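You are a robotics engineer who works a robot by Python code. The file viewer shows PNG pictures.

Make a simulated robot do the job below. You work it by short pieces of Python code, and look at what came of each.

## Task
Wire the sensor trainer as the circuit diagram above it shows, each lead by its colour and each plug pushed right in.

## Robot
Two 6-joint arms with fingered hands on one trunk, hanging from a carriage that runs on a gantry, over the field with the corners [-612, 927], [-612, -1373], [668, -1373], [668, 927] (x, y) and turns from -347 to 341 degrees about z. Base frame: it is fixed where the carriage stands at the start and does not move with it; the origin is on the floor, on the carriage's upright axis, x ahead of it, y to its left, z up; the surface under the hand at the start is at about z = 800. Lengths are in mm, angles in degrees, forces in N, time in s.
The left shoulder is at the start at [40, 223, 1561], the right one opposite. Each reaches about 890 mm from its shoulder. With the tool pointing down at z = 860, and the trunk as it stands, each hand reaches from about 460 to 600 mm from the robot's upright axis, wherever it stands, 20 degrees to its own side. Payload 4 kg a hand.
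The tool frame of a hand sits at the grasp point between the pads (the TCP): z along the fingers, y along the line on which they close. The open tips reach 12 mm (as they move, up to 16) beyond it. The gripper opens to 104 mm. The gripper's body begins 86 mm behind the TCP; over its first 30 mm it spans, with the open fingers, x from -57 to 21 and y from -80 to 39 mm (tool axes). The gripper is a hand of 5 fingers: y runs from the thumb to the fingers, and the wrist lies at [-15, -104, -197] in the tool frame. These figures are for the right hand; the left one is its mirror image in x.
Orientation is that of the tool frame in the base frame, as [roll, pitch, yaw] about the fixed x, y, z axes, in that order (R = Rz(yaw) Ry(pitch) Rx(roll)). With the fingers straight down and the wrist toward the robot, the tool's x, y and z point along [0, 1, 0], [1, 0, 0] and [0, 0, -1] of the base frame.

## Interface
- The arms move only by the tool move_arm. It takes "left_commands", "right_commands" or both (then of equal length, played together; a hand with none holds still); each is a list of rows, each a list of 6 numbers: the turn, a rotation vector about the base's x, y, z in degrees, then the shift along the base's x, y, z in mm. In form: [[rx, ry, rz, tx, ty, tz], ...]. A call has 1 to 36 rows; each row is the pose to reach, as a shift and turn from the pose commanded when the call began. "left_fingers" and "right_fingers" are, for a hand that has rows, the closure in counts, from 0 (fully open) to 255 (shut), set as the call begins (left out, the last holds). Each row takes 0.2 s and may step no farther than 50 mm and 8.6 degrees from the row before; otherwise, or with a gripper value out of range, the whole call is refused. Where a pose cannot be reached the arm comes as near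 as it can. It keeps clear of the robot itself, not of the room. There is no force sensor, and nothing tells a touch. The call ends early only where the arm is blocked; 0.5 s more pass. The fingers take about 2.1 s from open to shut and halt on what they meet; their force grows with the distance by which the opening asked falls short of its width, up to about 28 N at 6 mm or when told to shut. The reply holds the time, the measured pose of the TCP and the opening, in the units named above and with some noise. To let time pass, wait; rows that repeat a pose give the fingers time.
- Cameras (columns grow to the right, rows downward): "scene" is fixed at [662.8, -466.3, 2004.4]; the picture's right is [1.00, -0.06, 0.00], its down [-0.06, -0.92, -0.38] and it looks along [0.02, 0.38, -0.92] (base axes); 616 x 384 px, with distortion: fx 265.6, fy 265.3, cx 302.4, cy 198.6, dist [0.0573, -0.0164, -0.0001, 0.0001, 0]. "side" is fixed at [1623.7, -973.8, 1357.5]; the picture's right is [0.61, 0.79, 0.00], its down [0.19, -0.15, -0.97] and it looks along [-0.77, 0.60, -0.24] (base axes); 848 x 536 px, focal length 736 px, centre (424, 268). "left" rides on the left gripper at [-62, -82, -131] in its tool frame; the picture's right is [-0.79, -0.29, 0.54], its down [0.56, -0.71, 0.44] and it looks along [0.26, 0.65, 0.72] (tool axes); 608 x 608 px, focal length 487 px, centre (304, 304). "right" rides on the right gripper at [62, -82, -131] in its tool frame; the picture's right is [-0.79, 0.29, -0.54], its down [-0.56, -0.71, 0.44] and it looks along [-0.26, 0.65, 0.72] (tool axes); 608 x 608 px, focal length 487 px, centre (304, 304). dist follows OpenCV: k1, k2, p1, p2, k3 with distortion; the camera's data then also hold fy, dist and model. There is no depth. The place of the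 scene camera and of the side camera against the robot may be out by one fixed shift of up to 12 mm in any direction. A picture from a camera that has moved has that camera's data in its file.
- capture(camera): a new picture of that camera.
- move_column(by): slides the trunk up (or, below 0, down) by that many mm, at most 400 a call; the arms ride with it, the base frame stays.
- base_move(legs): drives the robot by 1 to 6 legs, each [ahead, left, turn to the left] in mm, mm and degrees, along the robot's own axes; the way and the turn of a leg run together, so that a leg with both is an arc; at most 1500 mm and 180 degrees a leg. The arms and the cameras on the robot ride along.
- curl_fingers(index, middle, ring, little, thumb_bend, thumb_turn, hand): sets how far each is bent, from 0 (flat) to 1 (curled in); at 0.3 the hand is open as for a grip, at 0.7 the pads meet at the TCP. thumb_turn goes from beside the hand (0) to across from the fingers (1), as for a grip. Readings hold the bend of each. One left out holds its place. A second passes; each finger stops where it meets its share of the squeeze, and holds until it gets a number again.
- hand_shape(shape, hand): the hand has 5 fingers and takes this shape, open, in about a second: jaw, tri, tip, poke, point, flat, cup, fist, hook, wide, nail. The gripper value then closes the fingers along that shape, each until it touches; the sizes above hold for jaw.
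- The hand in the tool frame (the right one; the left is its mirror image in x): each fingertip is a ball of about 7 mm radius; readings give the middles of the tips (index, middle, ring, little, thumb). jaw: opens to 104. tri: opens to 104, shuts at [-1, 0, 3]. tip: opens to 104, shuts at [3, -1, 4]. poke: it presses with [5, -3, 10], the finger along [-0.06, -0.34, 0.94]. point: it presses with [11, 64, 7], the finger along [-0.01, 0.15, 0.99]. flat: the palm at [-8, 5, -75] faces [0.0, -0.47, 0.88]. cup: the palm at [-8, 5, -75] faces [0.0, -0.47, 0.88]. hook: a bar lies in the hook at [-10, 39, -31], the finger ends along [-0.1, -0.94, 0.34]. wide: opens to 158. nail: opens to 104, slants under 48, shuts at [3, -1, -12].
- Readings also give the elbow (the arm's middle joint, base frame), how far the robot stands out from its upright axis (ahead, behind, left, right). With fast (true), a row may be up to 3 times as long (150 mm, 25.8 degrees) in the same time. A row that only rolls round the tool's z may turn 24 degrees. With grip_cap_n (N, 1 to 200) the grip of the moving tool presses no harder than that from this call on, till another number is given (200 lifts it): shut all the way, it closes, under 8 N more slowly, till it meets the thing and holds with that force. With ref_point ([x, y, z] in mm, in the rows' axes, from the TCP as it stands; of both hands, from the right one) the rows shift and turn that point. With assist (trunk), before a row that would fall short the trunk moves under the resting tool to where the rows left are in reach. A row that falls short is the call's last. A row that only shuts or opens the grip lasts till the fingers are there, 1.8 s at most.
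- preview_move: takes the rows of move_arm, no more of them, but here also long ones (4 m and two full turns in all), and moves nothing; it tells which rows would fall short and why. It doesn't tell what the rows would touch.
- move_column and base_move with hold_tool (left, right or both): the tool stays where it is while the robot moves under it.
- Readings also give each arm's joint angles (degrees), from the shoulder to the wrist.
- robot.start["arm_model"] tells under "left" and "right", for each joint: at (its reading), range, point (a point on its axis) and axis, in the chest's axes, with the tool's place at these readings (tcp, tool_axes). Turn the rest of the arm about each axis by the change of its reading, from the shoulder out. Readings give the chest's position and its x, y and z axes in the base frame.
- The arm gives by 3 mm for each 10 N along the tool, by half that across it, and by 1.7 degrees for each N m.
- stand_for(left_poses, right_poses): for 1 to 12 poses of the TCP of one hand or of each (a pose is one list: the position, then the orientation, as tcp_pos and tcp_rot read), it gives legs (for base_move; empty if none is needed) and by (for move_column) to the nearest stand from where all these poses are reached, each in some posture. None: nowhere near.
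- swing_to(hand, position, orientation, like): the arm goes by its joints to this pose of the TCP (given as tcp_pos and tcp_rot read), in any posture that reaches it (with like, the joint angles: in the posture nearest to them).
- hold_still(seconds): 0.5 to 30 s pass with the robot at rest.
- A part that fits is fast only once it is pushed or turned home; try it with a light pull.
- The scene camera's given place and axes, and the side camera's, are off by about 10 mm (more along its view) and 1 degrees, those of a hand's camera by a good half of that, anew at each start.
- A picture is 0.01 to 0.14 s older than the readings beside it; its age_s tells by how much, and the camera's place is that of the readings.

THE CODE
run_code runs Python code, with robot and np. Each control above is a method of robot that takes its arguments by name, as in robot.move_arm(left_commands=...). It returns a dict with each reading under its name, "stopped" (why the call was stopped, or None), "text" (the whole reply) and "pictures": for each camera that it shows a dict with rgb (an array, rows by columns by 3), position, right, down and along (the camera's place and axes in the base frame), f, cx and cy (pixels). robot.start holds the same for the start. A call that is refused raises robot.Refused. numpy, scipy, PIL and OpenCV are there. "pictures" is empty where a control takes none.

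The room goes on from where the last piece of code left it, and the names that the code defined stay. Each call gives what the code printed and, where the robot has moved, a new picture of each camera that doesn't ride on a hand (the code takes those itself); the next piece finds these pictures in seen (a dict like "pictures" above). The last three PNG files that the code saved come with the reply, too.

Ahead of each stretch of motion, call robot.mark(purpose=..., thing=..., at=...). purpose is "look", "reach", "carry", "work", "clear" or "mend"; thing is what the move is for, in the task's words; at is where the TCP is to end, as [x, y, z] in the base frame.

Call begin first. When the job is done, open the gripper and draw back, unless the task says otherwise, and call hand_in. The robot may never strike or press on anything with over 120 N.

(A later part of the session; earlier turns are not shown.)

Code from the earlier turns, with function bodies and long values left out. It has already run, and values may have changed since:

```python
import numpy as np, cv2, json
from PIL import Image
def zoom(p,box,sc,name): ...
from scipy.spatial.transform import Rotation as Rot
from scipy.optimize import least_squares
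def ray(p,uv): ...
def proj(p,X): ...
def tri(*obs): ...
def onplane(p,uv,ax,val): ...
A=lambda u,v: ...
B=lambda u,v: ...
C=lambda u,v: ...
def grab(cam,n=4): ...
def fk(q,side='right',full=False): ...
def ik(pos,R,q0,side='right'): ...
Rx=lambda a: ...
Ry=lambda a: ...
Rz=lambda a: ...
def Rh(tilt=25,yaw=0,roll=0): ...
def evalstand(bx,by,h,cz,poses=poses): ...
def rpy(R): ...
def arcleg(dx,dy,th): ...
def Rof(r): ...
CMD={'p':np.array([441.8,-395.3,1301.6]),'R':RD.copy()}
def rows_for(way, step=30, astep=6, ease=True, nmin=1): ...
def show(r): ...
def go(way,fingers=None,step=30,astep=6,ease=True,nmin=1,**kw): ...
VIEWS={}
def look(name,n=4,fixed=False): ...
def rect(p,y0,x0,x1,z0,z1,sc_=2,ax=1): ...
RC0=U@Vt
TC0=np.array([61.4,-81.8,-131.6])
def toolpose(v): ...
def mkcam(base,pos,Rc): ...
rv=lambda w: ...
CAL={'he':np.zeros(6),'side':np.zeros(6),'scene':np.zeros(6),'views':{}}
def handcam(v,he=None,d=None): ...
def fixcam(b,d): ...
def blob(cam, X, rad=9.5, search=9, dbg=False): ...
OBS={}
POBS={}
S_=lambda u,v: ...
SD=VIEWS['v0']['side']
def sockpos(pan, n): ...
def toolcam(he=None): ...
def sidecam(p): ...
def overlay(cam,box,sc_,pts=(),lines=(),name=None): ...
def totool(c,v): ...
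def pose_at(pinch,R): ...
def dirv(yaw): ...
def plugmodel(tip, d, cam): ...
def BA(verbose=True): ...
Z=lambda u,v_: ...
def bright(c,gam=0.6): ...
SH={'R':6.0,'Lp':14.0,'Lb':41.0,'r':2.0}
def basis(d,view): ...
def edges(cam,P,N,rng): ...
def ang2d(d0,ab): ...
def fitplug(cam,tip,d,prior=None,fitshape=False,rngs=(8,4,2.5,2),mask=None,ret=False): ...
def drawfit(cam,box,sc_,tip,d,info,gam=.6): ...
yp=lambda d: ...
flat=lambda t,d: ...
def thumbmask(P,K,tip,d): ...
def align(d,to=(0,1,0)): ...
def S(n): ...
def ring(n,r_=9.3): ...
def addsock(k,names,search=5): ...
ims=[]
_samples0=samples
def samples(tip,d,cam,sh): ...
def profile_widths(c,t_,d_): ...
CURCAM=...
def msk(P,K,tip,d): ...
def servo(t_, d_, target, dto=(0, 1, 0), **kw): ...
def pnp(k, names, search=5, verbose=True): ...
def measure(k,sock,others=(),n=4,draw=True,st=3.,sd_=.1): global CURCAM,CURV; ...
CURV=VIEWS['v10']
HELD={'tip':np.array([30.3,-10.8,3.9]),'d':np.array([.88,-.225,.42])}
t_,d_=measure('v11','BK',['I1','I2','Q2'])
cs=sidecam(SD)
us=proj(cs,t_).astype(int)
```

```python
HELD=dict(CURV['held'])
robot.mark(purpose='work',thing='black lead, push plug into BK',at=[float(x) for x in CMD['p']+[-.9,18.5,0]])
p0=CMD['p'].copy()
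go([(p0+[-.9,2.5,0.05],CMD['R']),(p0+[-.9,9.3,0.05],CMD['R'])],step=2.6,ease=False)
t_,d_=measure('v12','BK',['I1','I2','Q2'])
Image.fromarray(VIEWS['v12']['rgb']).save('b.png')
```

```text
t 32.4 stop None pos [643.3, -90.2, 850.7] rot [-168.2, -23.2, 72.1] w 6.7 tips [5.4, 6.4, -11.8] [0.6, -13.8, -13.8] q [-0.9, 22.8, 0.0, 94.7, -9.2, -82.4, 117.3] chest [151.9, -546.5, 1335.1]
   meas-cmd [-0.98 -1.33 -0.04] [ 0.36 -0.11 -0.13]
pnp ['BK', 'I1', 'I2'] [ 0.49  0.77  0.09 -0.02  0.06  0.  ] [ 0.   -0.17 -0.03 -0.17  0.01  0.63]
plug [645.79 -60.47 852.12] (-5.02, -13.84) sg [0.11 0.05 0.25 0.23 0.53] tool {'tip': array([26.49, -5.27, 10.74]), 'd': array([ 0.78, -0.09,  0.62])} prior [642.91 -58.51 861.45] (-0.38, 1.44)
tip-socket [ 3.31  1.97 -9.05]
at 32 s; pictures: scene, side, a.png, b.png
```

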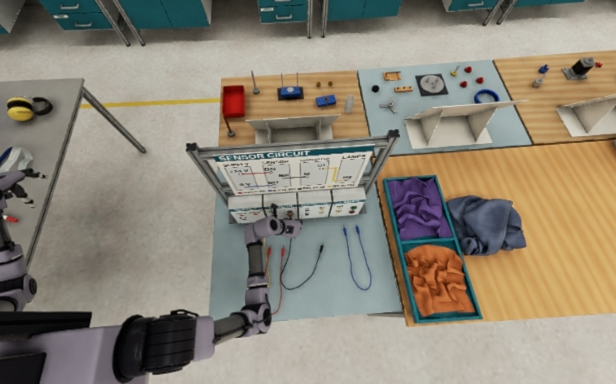

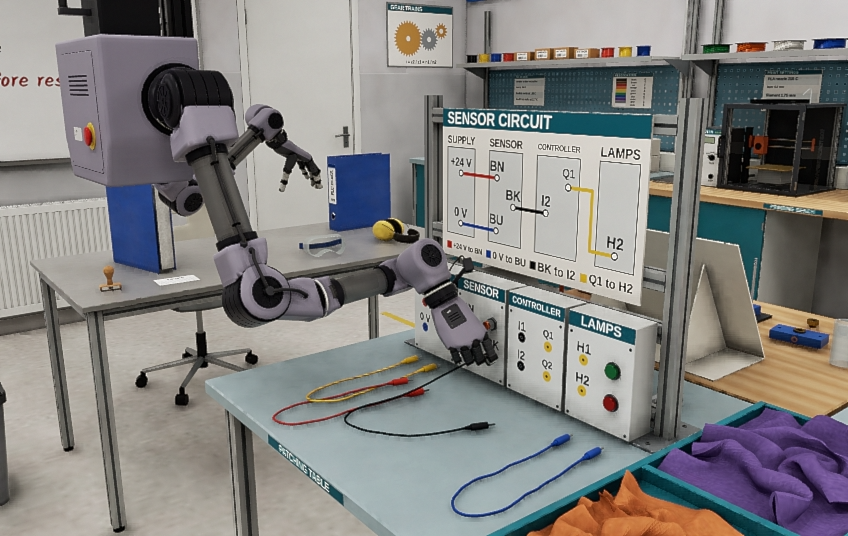

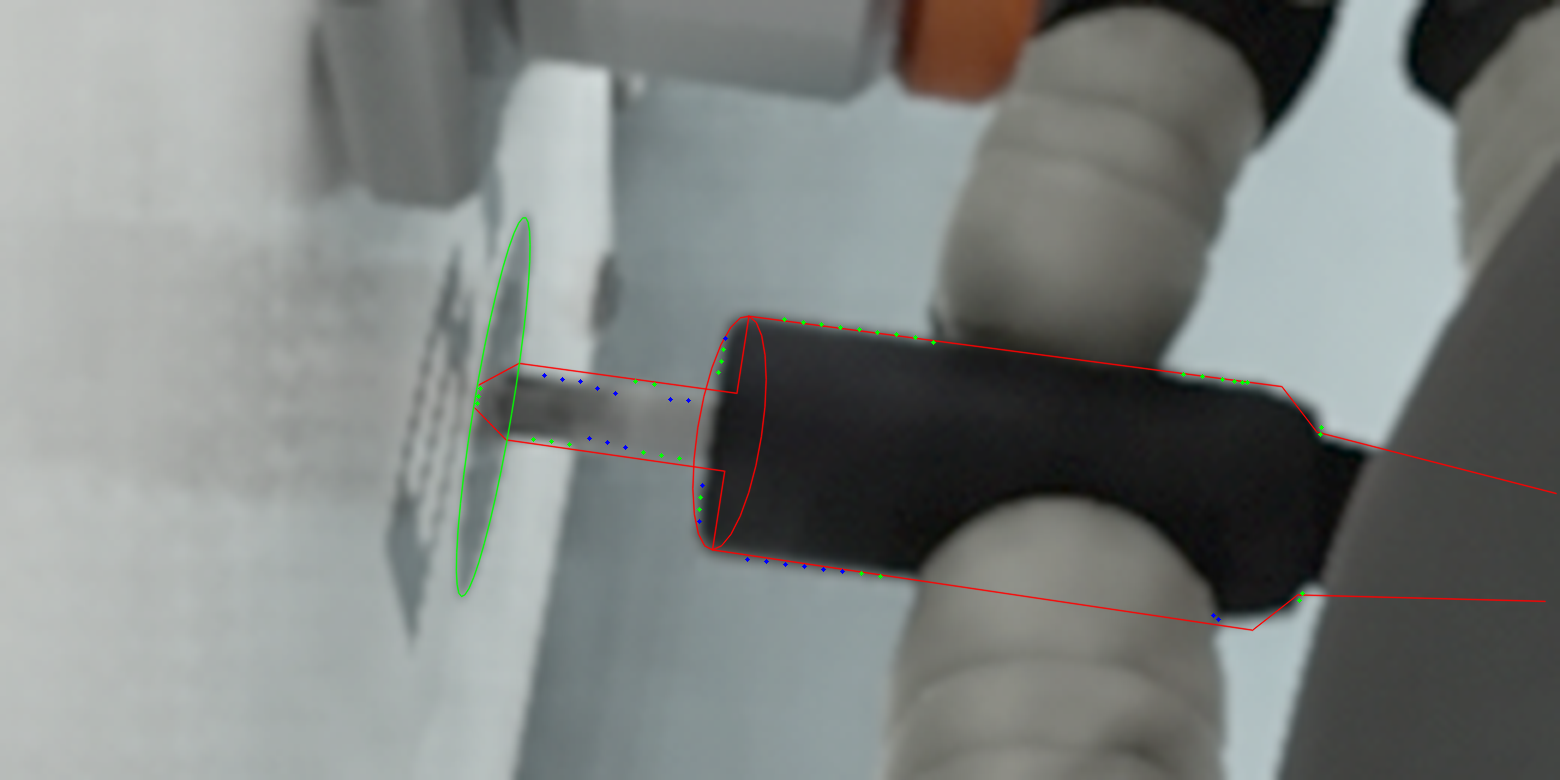

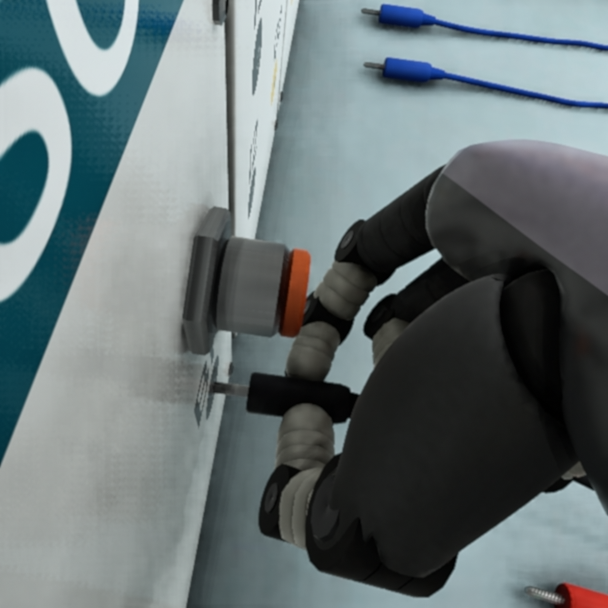

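```python
def msk(P,K,tip,d):
    a=(tip-P)@d;uv=proj(CURCAM,P);ax=proj(CURCAM,tip-np.outer(a,d));low=uv[:,1]>ax[:,1]
    w=np.where((K==0)&((low&(a>23.5)&(a<39.9))|(~low&(a>25)&(a<37))),0,1.)
    return w*np.where(((K==1)|(K==3))&(P[:,1]>CAL['pan'][9]-2.2),0,1.)
t_,d_=measure('v12','BK',['I1','I2'],draw=False,st=1.,sd_=.03)
go([(CMD['p']+[0,6,0],CMD['R'])],step=3,ease=False)
t_,d_=measure('v13',None,st=1.,sd_=.03)
Image.fromarray(VIEWS['v13']['rgb']).save('b.png');print(t_-S('BK'))
```

```text
pnp ['BK', 'I1', 'I2'] [ 0.49  0.77  0.09 -0.02  0.06  0.  ] [ 0.   -0.17 -0.03 -0.17  0.01  0.63]
plug [642.94 -59.12 860.35] (-0.24, -0.42) sg [0.19 0.05 0.57 0.28 0.78] tool {'tip': array([30.1 , -9.85,  4.14]), 'd': array([ 0.87, -0.22,  0.44])} prior [642.91 -58.51 861.45] (-0.38, 1.44)
tip-socket [ 0.46  3.32 -0.82]
t 33.3 stop None pos [644.5, -85.2, 848.3] rot [-168.2, -23.2, 72.1] w 5.7 tips [5.4, 6.4, -11.8] [0.1, -14.6, -14.1] q [0.2, 22.4, 0.0, 93.4, -9.4, -82.1, 116.9] chest [150.5, -547.1, 1335.6]
   meas-cmd [ 0.22 -2.33 -2.44] [ 0.36 -0.11 -0.13]
plug [642.83 -50.9  859.92] (1.63, 2.4) sg [0.23 0.12 0.65 0.53 1.31] tool {'tip': array([ 32.85, -11.22,   5.15]), 'd': array([ 0.88, -0.26,  0.39])} prior [643.4  -53.44 860.57] (-0.41, 1.44)
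[ 0.34 11.54 -1.25]
at 33 s; pictures: scene, side, a.png, b.png
```

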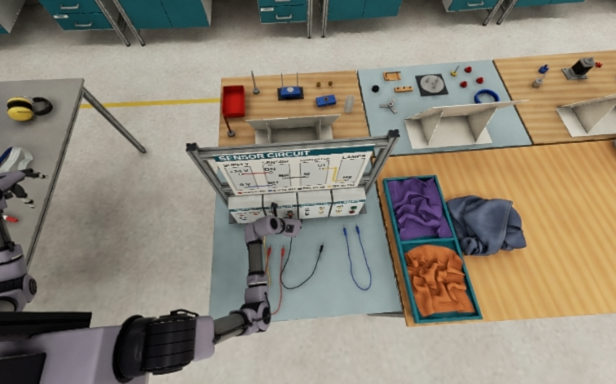

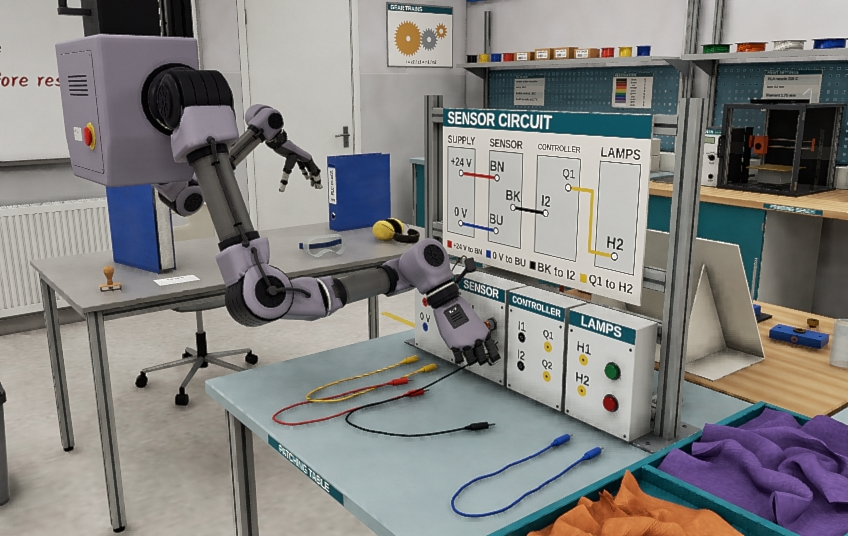

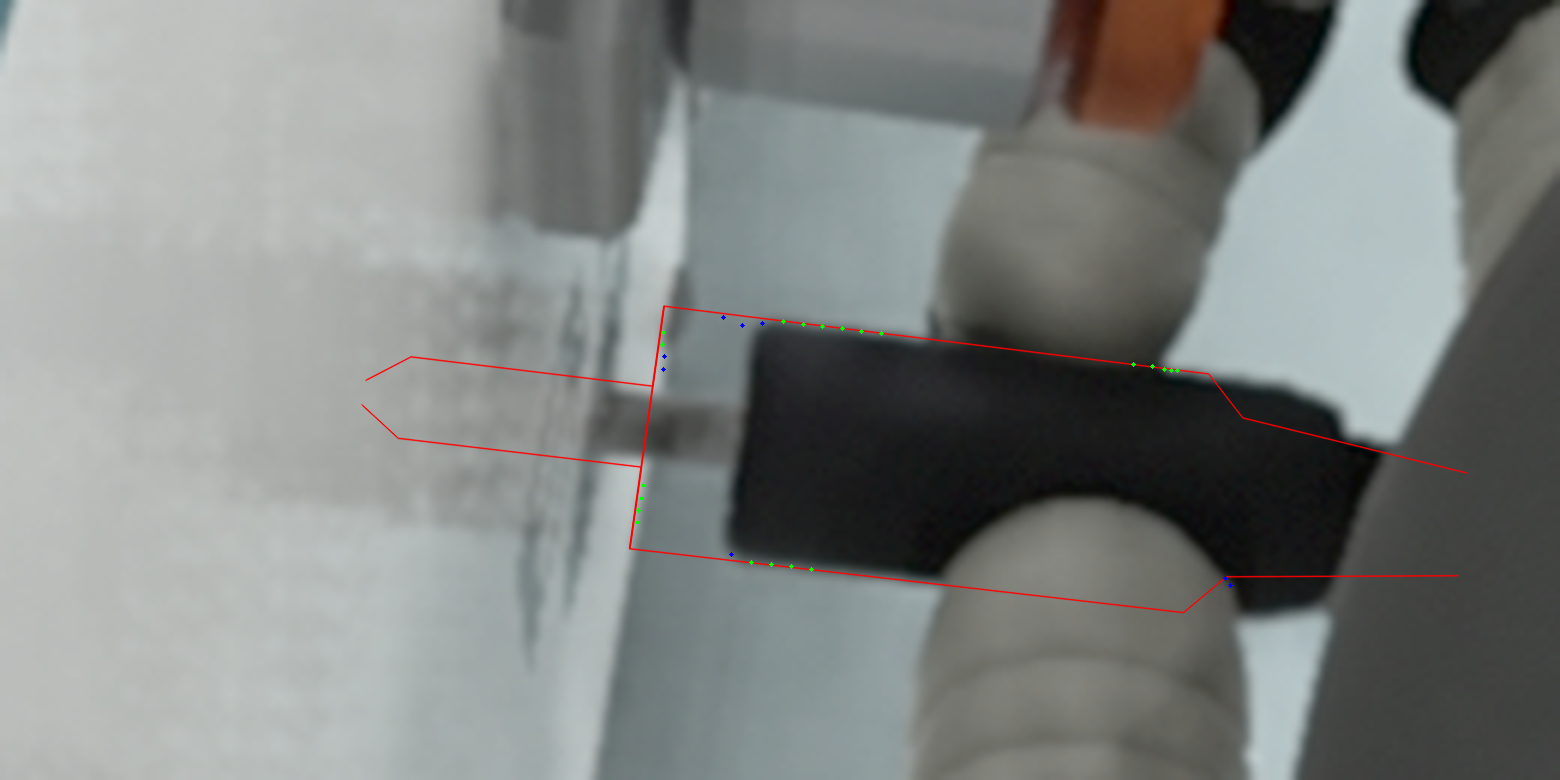

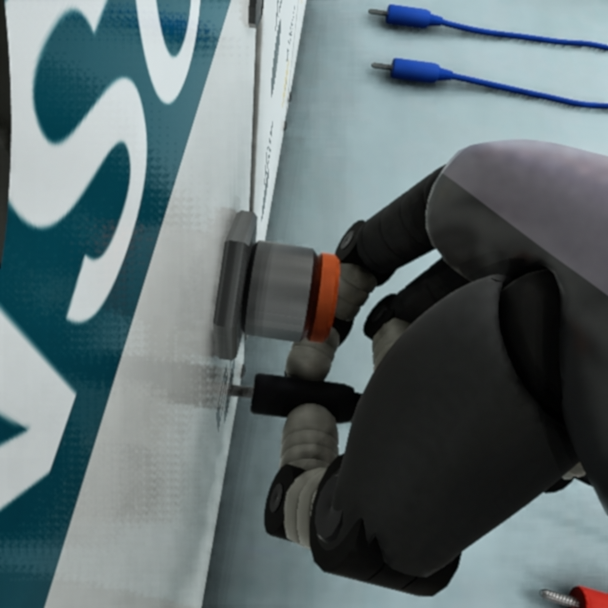

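```python
go([(CMD['p']+[0,9.5,0],CMD['R'])],step=3.2,ease=False,fingers=255,grip_cap_n=25)
v=look('v14',4,True)
Image.fromarray(v['rgb']).save('b.png');zoom(bright(v),(170,320,400,450),6,'a.png')
```

```text
t 34.2 stop None pos [646.3, -82.3, 849.0] rot [-168.5, -22.5, 72.3] w 3.4 tips [5.8, 5.7, -12.7] [-1.9, -11.3, -14.1] q [1.4, 22.0, 0.0, 92.2, -9.7, -82.3, 116.0] chest [150.5, -548.4, 1336.3]
   meas-cmd [ 2.02 -8.93 -1.74] [-0.39 -0.16 -0.04]
at 34 s; pictures: scene, side, b.png, a.png
```

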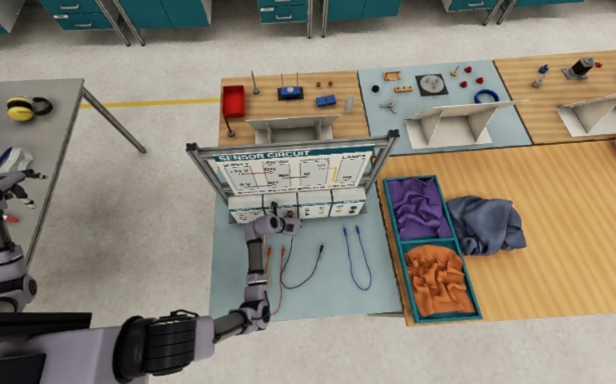

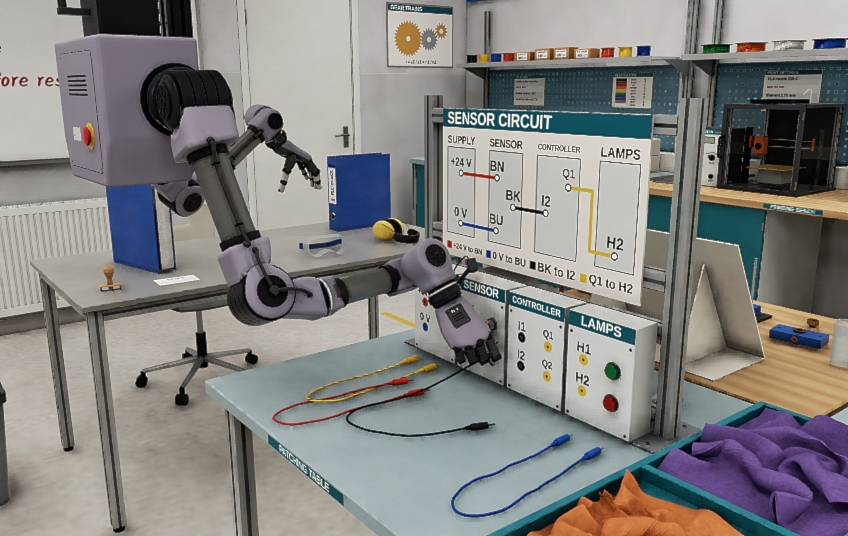

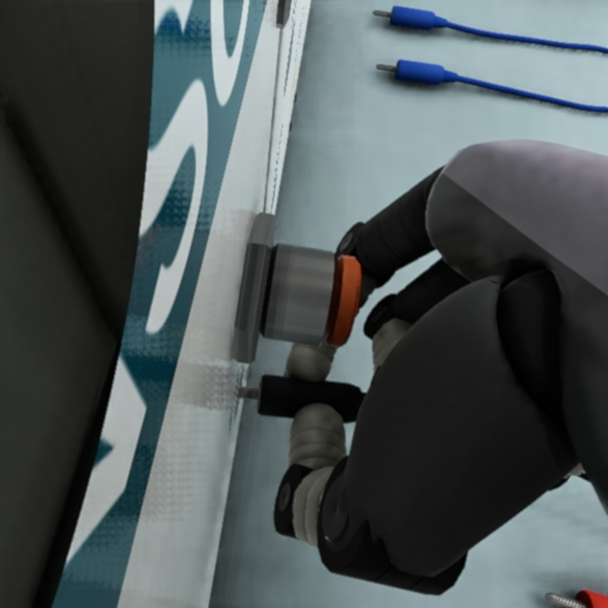

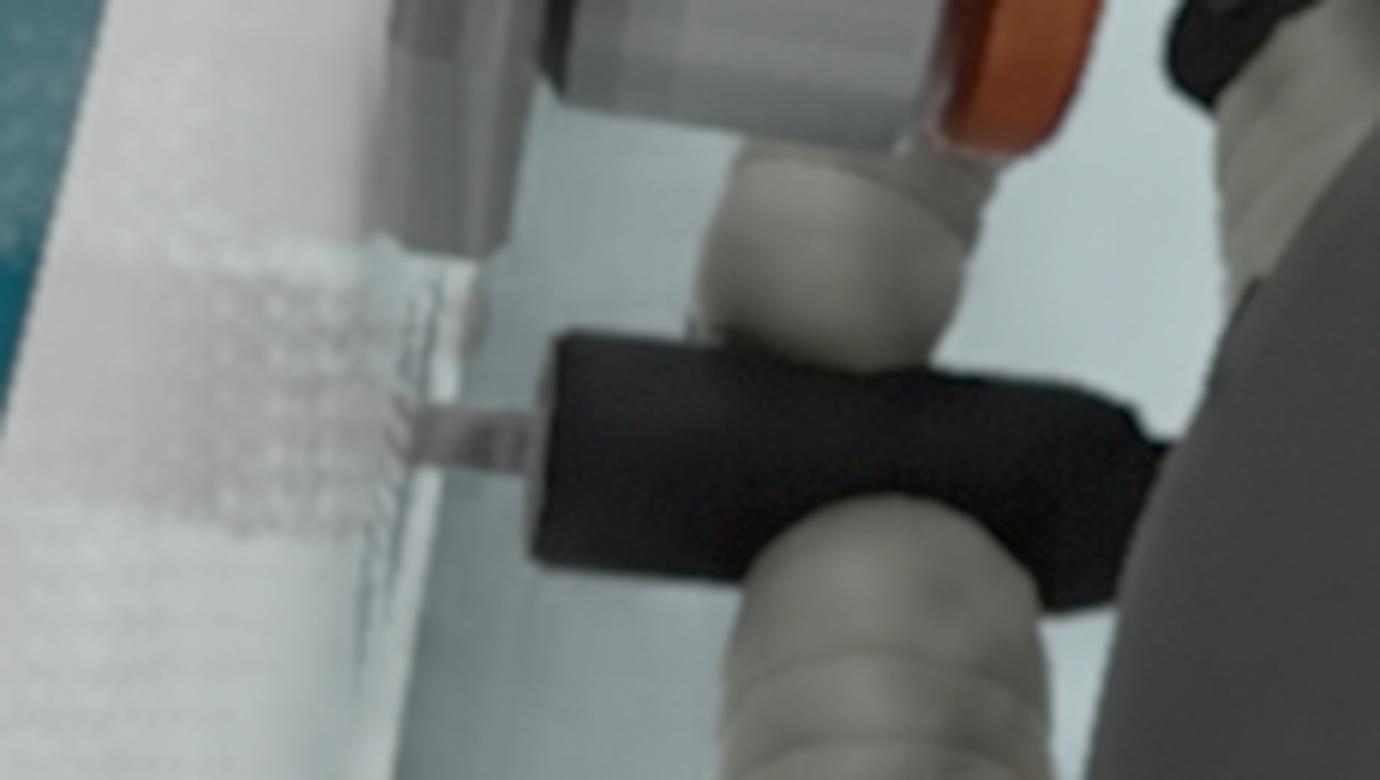

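```python
for k in('v11','v12','v13','v14'):
    v=VIEWS[k];rd=v['read'];Rc=np.c_[v['right'],v['down'],v['along']];R2=Rc@RC0.T;p2=v['position']-R2@TC0
    ch=np.array(rd['chest position']);CA=np.array(rd['chest axes']).T;pf,Rf=fk(rd['right_joint angles'])
    print(k,'read',np.array(rd['right_tcp_pos'])-v['cmd'][0],'cam',p2-v['cmd'][0],'fk',ch+CA@pf-v['cmd'][0],'rot',Rot.from_matrix(R2@v['cmd'][1].T).as_rotvec(degrees=True),Rot.from_matrix(CA@Rf@v['cmd'][1].T).as_rotvec(degrees=True),'campos',handcam(v)['position'])
ims=[]
for k,sh_ in(('v13',2.2),('v14',4.0)):
    v=VIEWS[k];c=handcam(v);CURCAM=c;p,R=v['tp'];d0=R@HELD['d'];t0=p+R@HELD['tip']-sh_*d0
    t_,d_,info=fitplug(c,t0,d0,lambda t,d:np.r_[(t-t0)/2,(d-d0)/.1],mask=lambda P,K,t,d:msk(P,K,t,d)*(K!=1)*(K!=3),rngs=(4,3,2.5,2,2))
    print(k,t_-S('BK'),yp(d_),info['sg'],R.T@d_)
    ims.append(drawfit(c,(200,350,390,440),7,t_,d_,info))
Image.fromarray(np.vstack(ims)).save('a.png')
zoom(VIEWS['v14']['side'],(410,235,530,385),8,'b.png')
zoom(VIEWS['v14']['scene'],(235,185,325,255),12,'c.png')
```

```text
v11 read [-0.68  0.07 -0.69] cam [-1.07  1.08 -1.89] fk [-0.12  0.21 -2.4 ] rot [ 0.45 -0.09 -0.2 ] [ 0.26 -0.03 -0.11] campos [ 595.78  -85.76 1000.92]
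v12 read [-0.98 -1.33 -0.04] cam [-0.23 -1.35 -0.89] fk [ 1.02 -0.04 -0.66] rot [ 0.41 -0.03 -0.1 ] [ 0.4  -0.18 -0.13] campos [ 595.24  -78.32 1001.82]
v13 read [ 0.22 -2.33 -2.44] cam [ 0.53 -0.66 -0.05] fk [-0.25 -1.4  -1.66] rot [ 0.36 -0.06 -0.17] [ 0.33 -0.07 -0.15] campos [ 596.19  -72.37 1001.02]
v14 read [ 2.02 -8.93 -1.74] cam [ 1.53 -8.6  -1.79] fk [ 0.16 -8.45 -1.87] rot [-0.35 -0.12 -0.04] [-0.29 -0.17  0.01] campos [ 597.42  -68.3  1000.29]
v13 [ 0.12  6.98 -0.34] (1.8, 3.09) [0.34 0.27 0.88 1.09 2.83] [ 0.89 -0.26  0.38]
v14 [ 0.72  7.2  -0.27] (3.43, 3.55) [0.3  0.17 0.9  0.66 1.92] [ 0.88 -0.29  0.37]
at 34 s; pictures: a.png, b.png, c.png
```

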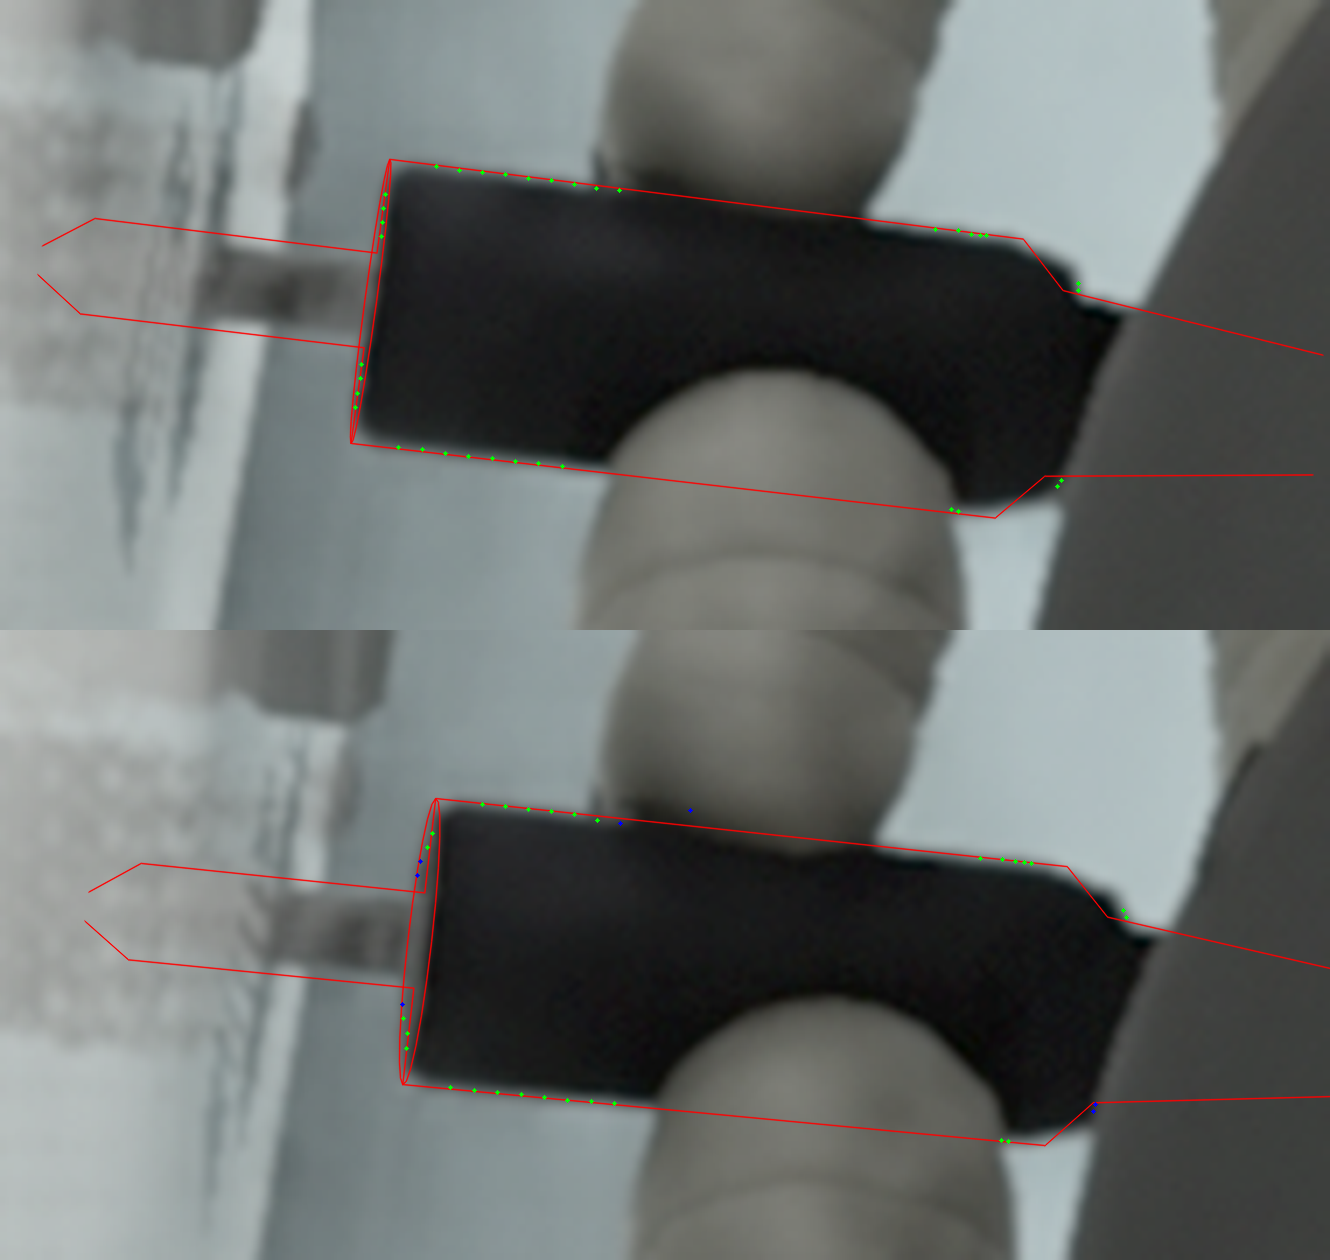

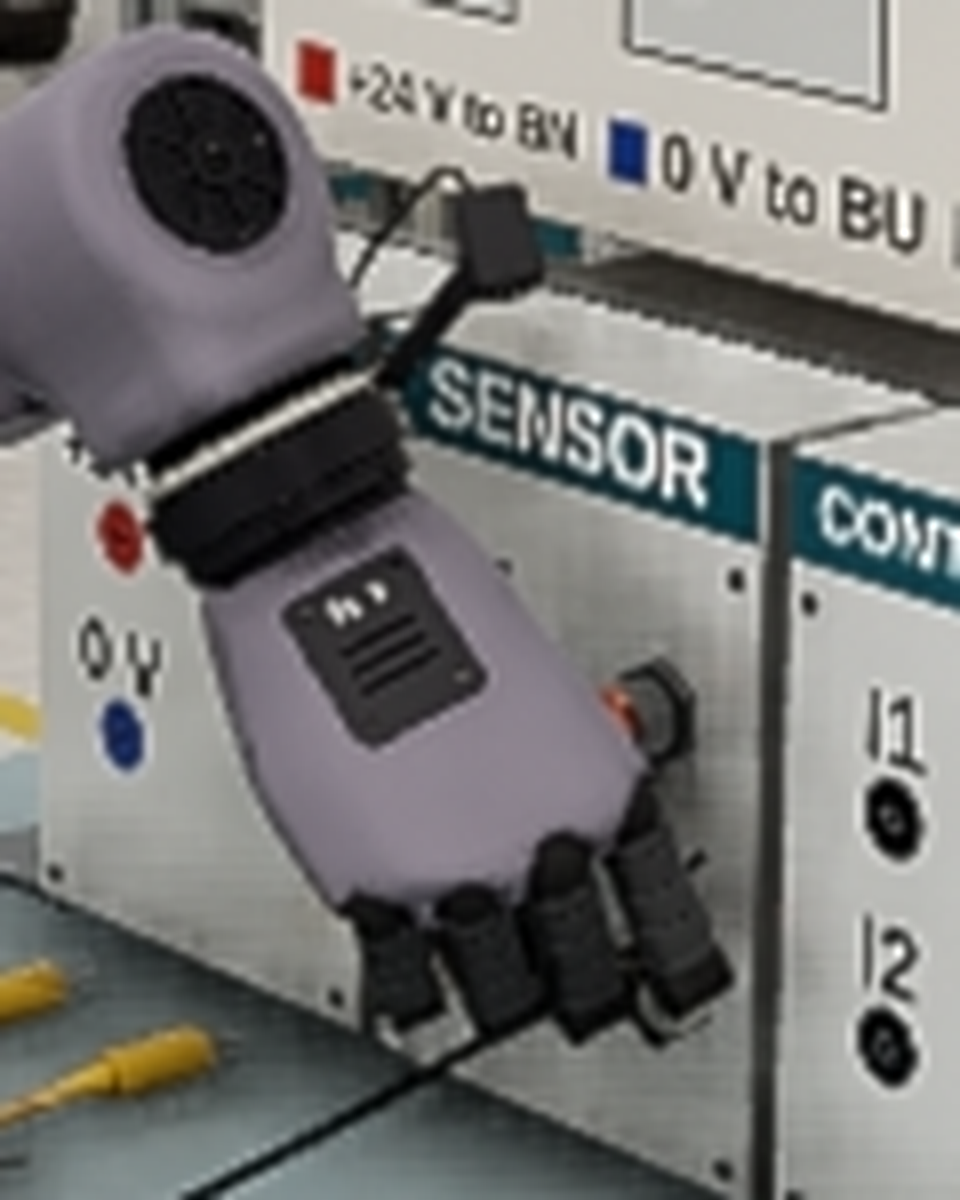

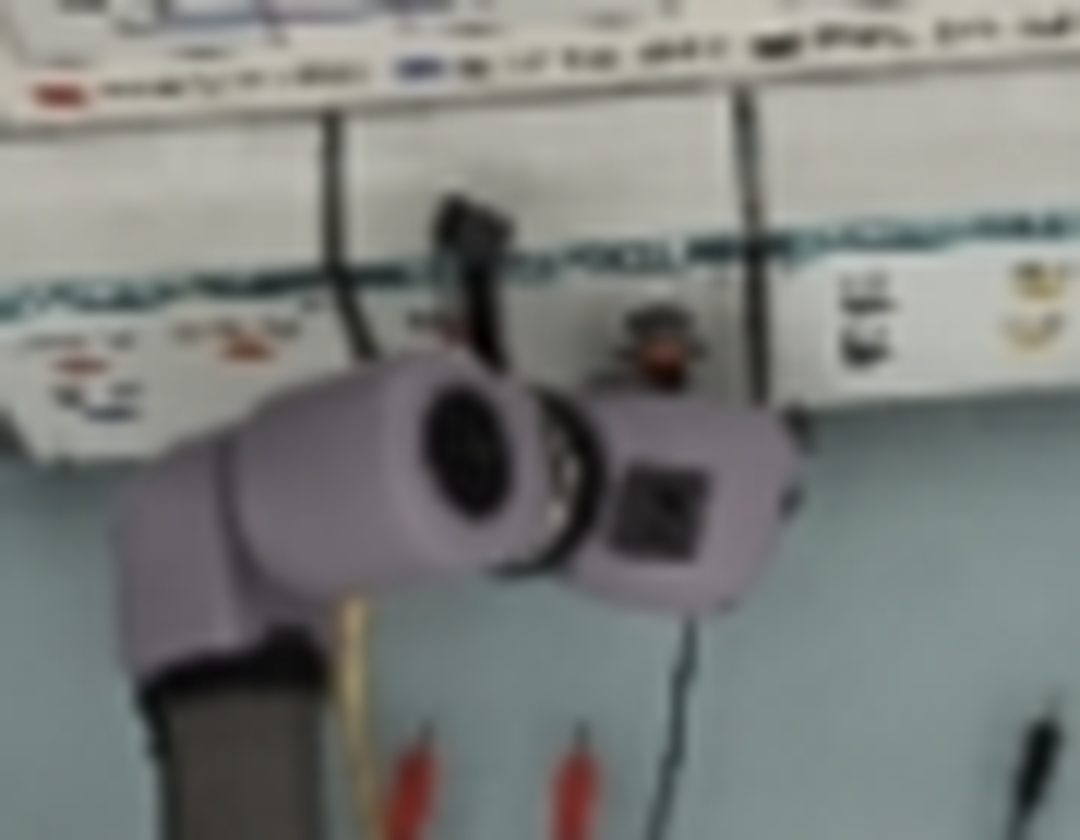

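```python
go([(CMD['p']+[-2.3,0,1.8],CMD['R'])],step=1.5,ease=False)
v=look('v15',4,True)
zoom(bright(v),(170,320,400,450),6,'a.png')
def inhole(k,sock,back=None,rngs=(5,3,2.5,2,2)):
    global CURCAM,CURV
    v=VIEWS[k];v['name']=k;CURV=v;c=handcam(v,d=CAL['views'].get(k));CURCAM=c;p,R=v['tp'];d0=R@HELD['d'];t0=p+R@HELD['tip']
    best=None
    for b in([back] if back is not None else (0,1.5,3,4.5)):
        t_,d_,info=fitplug(c,t0-b*d0,d0,lambda t,d:np.r_[(t-t0+b*d0)/2,(d-d0)/.1],mask=lambda P,K,t,d:msk(P,K,t,d)*(K!=1)*(K!=3),rngs=rngs)
        score=np.sum(info['w']*(np.abs(info['res'])<.5)*np.where(info['K']>1,3,1))
        if best is None or score>best[0]: best=(score,t_,d_,info)
    _,t_,d_,info=best
    print(k,'tip-socket',t_-S(sock),yp(d_),'sg',info['sg'],'tool',R.T@(t_-p),R.T@d_)
    Image.fromarray(drawfit(c,(190,340,400,450),7,t_,d_,info)).save('b.png');return t_,d_
inhole('v15','BK');
```

```text
t 35.1 stop None pos [643.9, -80.5, 849.2] rot [-168.5, -22.4, 72.3] w 3.1 tips [5.8, 5.7, -12.7] [-1.9, -11.3, -14.1] q [1.7, 21.8, 0.0, 92.2, -9.9, -82.7, 115.9] chest [150.7, -548.1, 1336.2]
   meas-cmd [ 1.92 -7.13 -3.34] [-0.48 -0.13 -0.04]
v15 tip-socket [-0.15  8.54 -1.85] (2.16, 1.96) sg [0.32 0.2  0.86 0.88 2.33] tool [27.02 -9.52  1.93] [ 0.88 -0.27  0.39]
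at 35 s; pictures: scene, side, a.png, b.png
```

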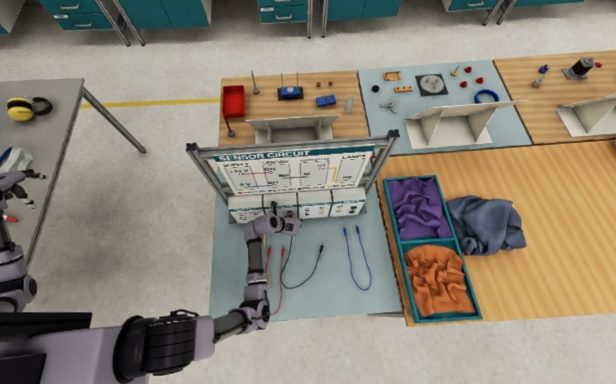

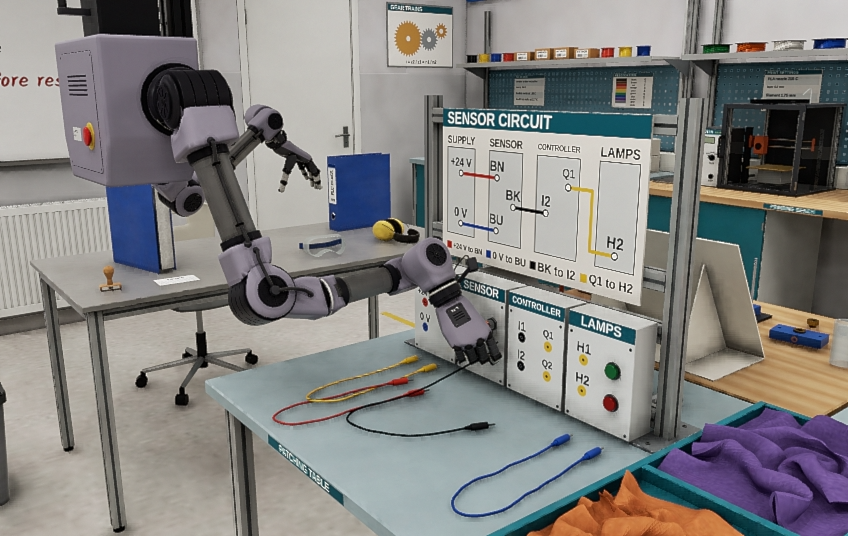

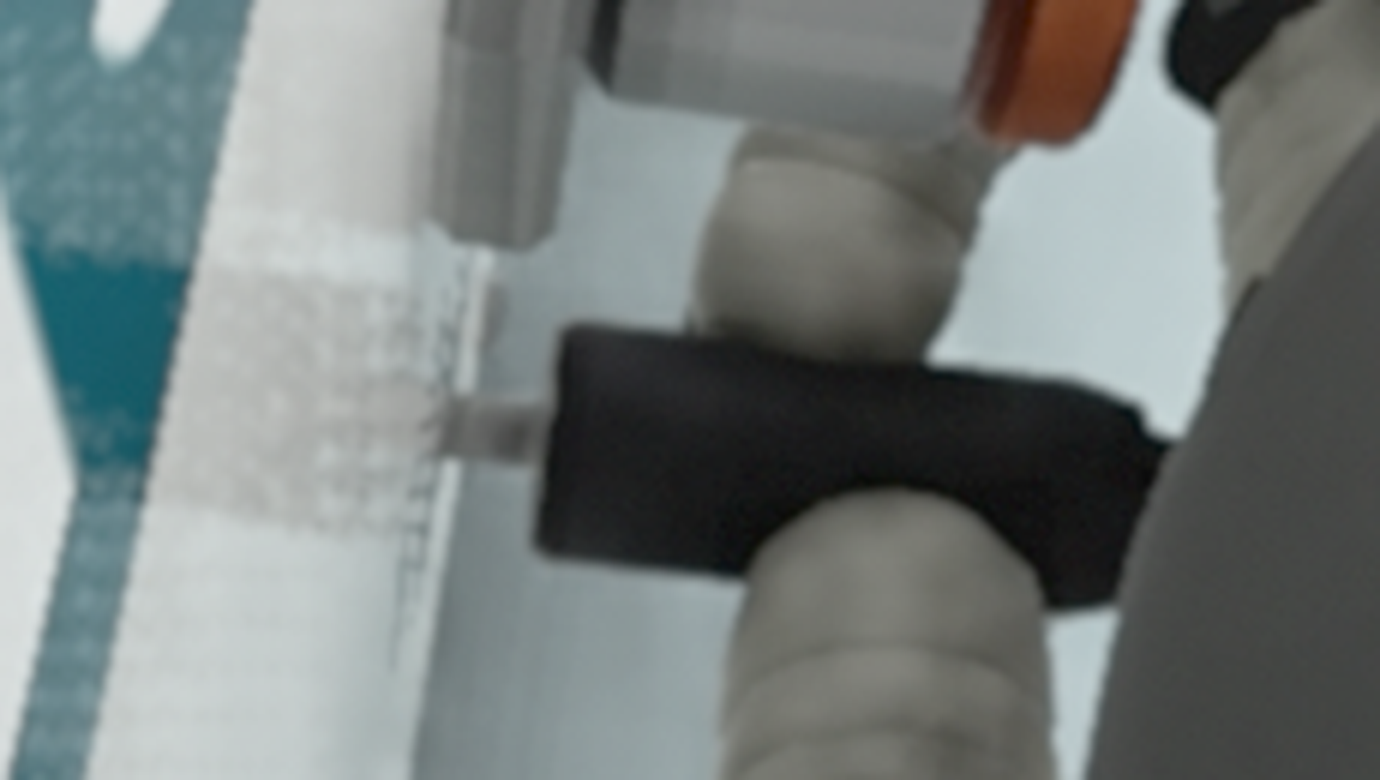

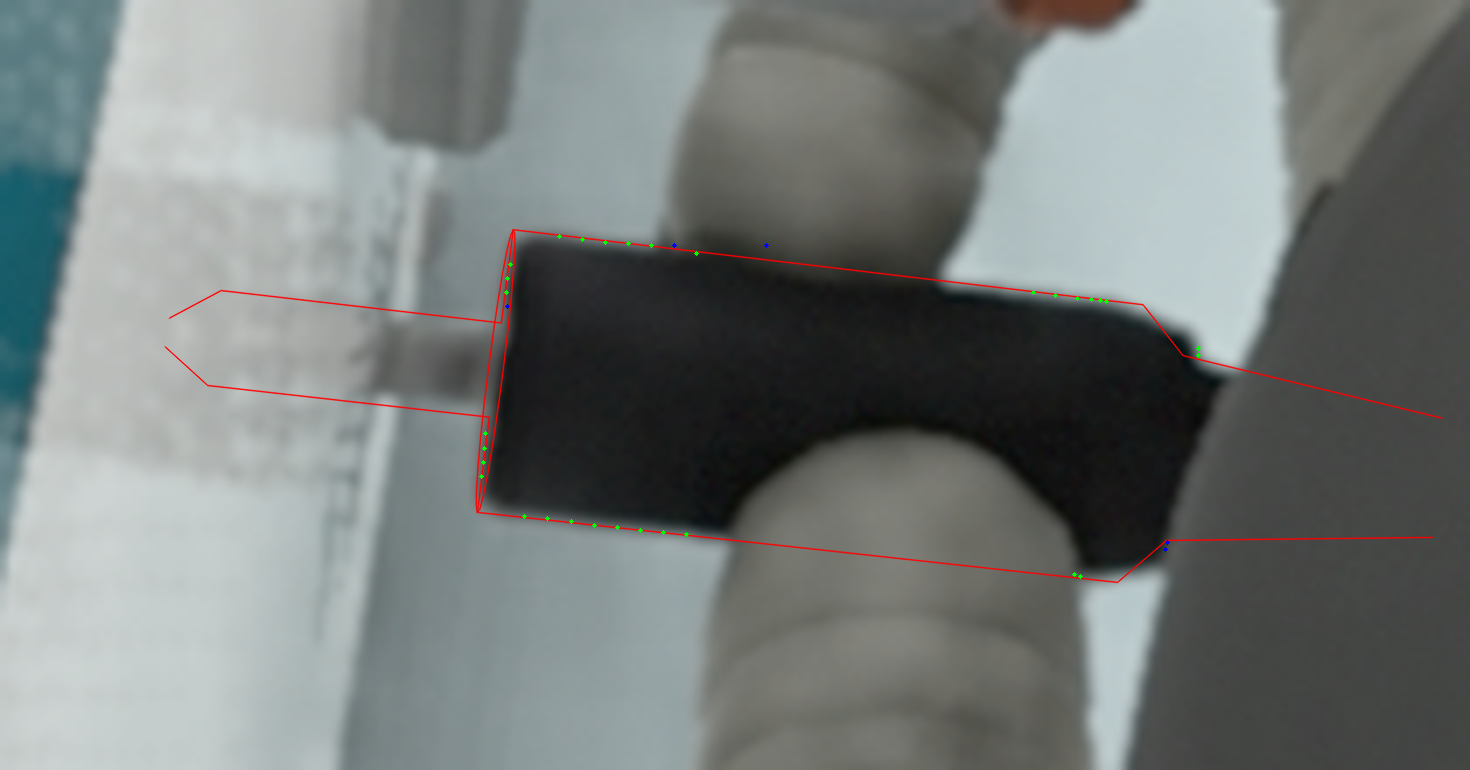

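```python
go([(CMD['p']+[-2.0,0,2.2],CMD['R'])],step=1.5,ease=False)
v=look('v16',4,True)
zoom(bright(v),(170,320,400,450),6,'a.png')
inhole('v16','BK');
def est(v):
    rd=v['read'];Rc=np.c_[v['right'],v['down'],v['along']];R2=Rc@RC0.T;p2=v['position']-R2@TC0
    ch=np.array(rd['chest position']);CA=np.array(rd['chest axes']).T;pf,Rf=fk(rd['right_joint angles'])
    return np.array([np.array(rd['right_tcp_pos']),p2,ch+CA@pf])
for k in('v11','v14','v15','v16'): print(k,est(VIEWS[k]).mean(0),est(VIEWS[k]).mean(0)-VIEWS[k]['cmd'][0])
```

```text
t 36.0 stop None pos [643.1, -79.1, 852.5] rot [-168.5, -22.4, 72.3] w 2.1 tips [6.9, 7.1, -10.9] [-0.4, -11.2, -13.6] q [1.9, 21.6, 0.0, 92.4, -10.1, -83.1, 115.7] chest [151.3, -548.2, 1335.5]
   meas-cmd [ 3.12 -5.73 -2.24] [-0.48 -0.13 -0.04]
v16 tip-socket [-0.06 10.78 -0.3 ] (0.15, 2.36) sg [0.33 0.21 0.91 0.9  2.32] tool [27.76 -8.07  3.17] [ 0.89 -0.24  0.38]
v11 [644.56 -97.72 849.03] [-0.62  0.45 -1.66]
v14 [645.52 -82.03 848.94] [ 1.24 -8.66 -1.8 ]
v15 [643.84 -80.51 849.38] [ 1.86 -7.14 -3.17]
v16 [642.6  -79.27 851.54] [ 2.62 -5.9  -3.2 ]
at 36 s; pictures: scene, side, a.png, b.png
```

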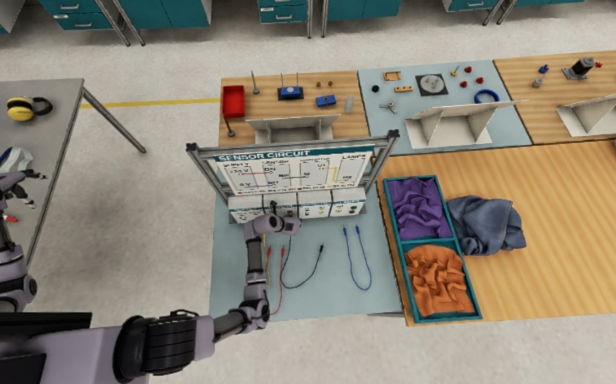

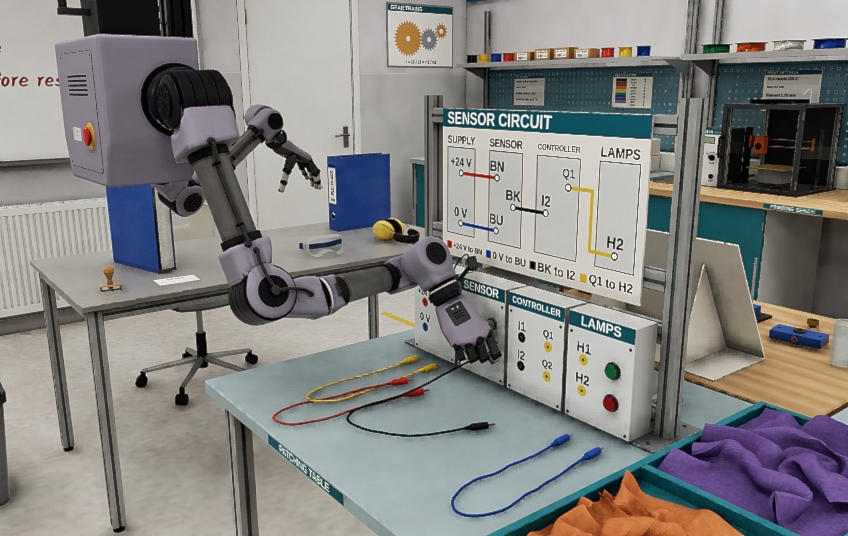

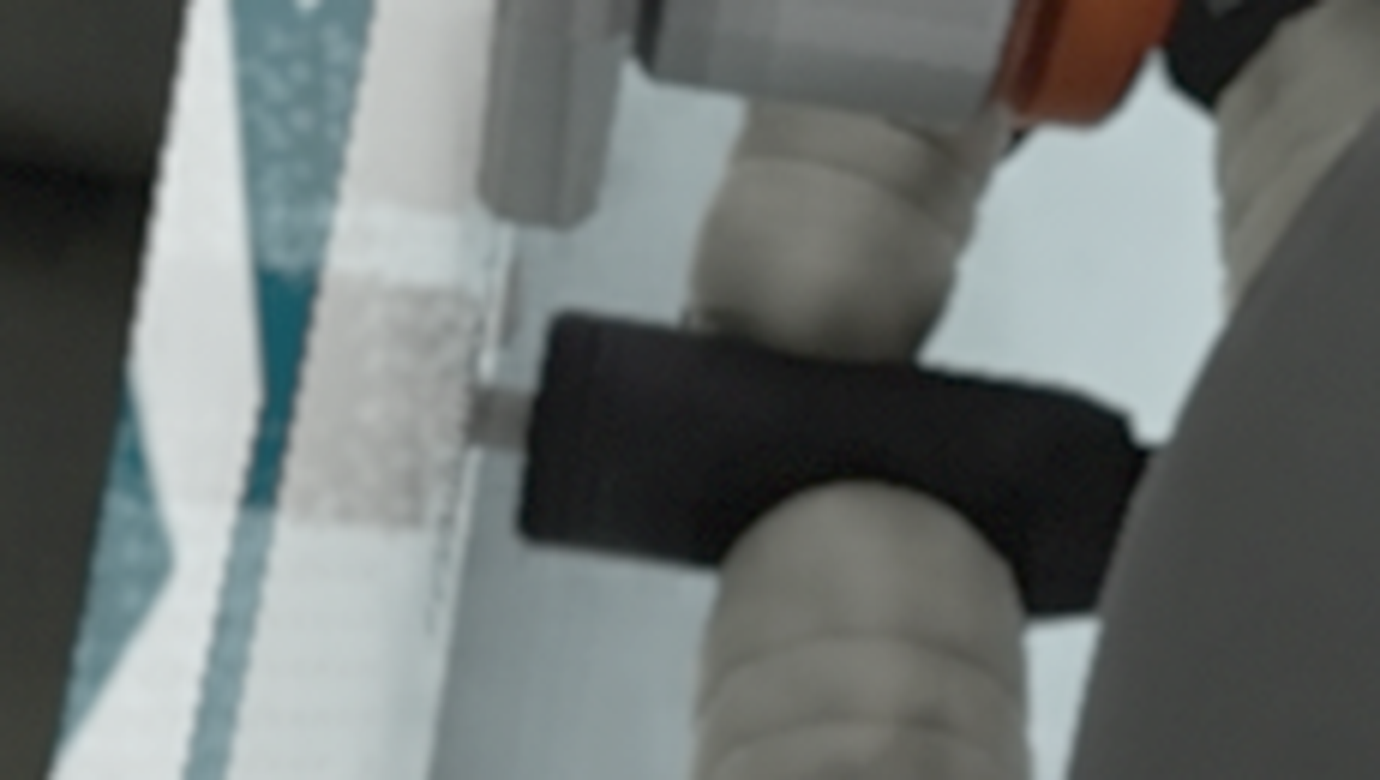

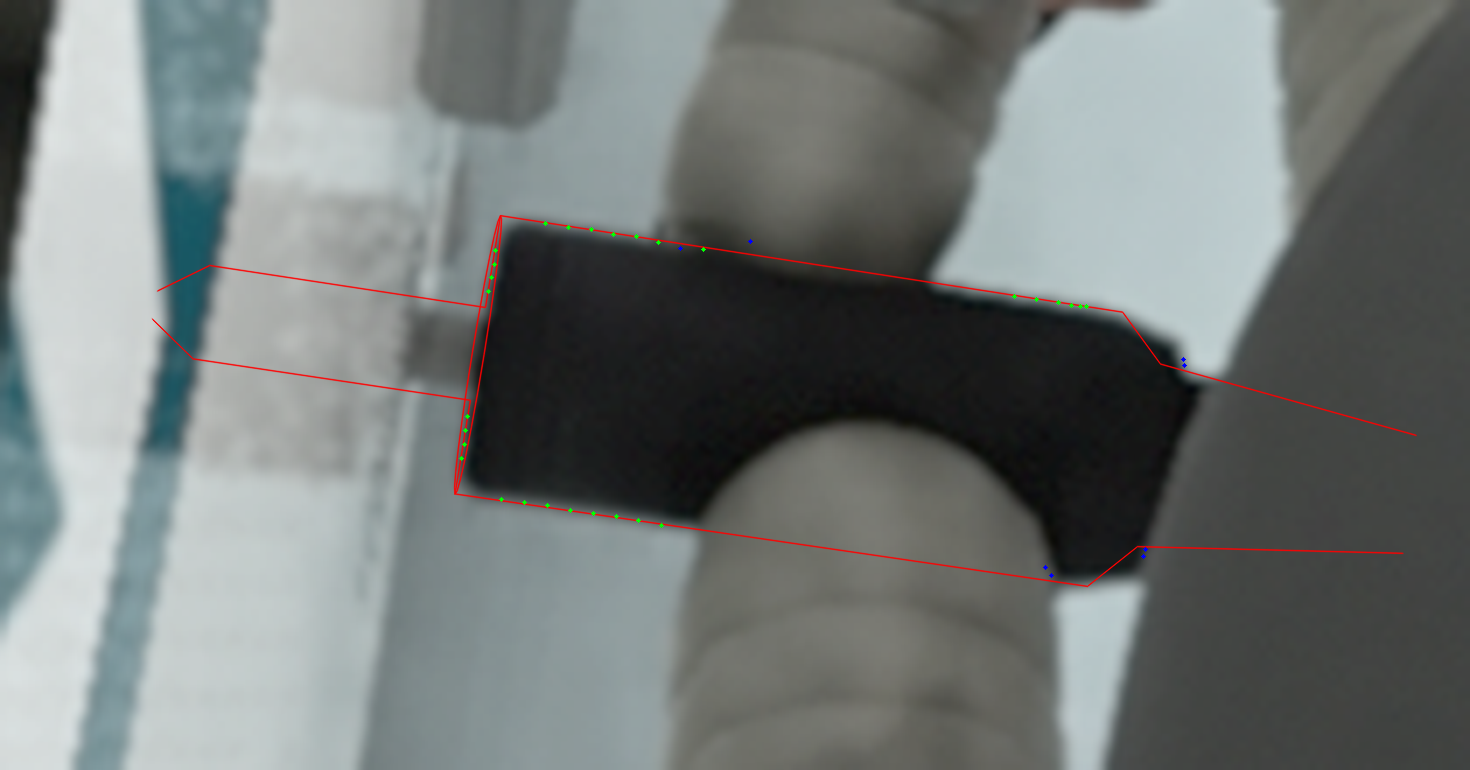

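```python
go([(CMD['p']+[-0.4,4.6,0.6],CMD['R'])],step=2.4,ease=False)
v=look('v17',4,True)
zoom(bright(v),(170,320,400,450),6,'a.png')
inhole('v17','BK');print(est(v).mean(0),est(v).mean(0)-v['cmd'][0])
```

```text
t 36.7 stop None pos [642.9, -76.3, 851.3] rot [-168.5, -22.3, 72.3] w 2.3 tips [6.9, 7.1, -10.9] [-0.4, -11.2, -13.6] q [2.5, 21.4, 0.0, 91.8, -10.2, -83.1, 115.4] chest [151.2, -548.5, 1335.6]
   meas-cmd [ 3.32 -7.53 -4.04] [-0.58 -0.1  -0.04]
v17 tip-socket [ 0.42 14.21  0.16] (0.42, 3.64) sg [0.29 0.17 0.79 0.69 1.9 ] tool [28.48 -8.32  2.46] [ 0.9  -0.24  0.36]
[642.79 -76.46 851.19] [ 3.21 -7.69 -4.16]
at 37 s; pictures: scene, side, a.png, b.png
```

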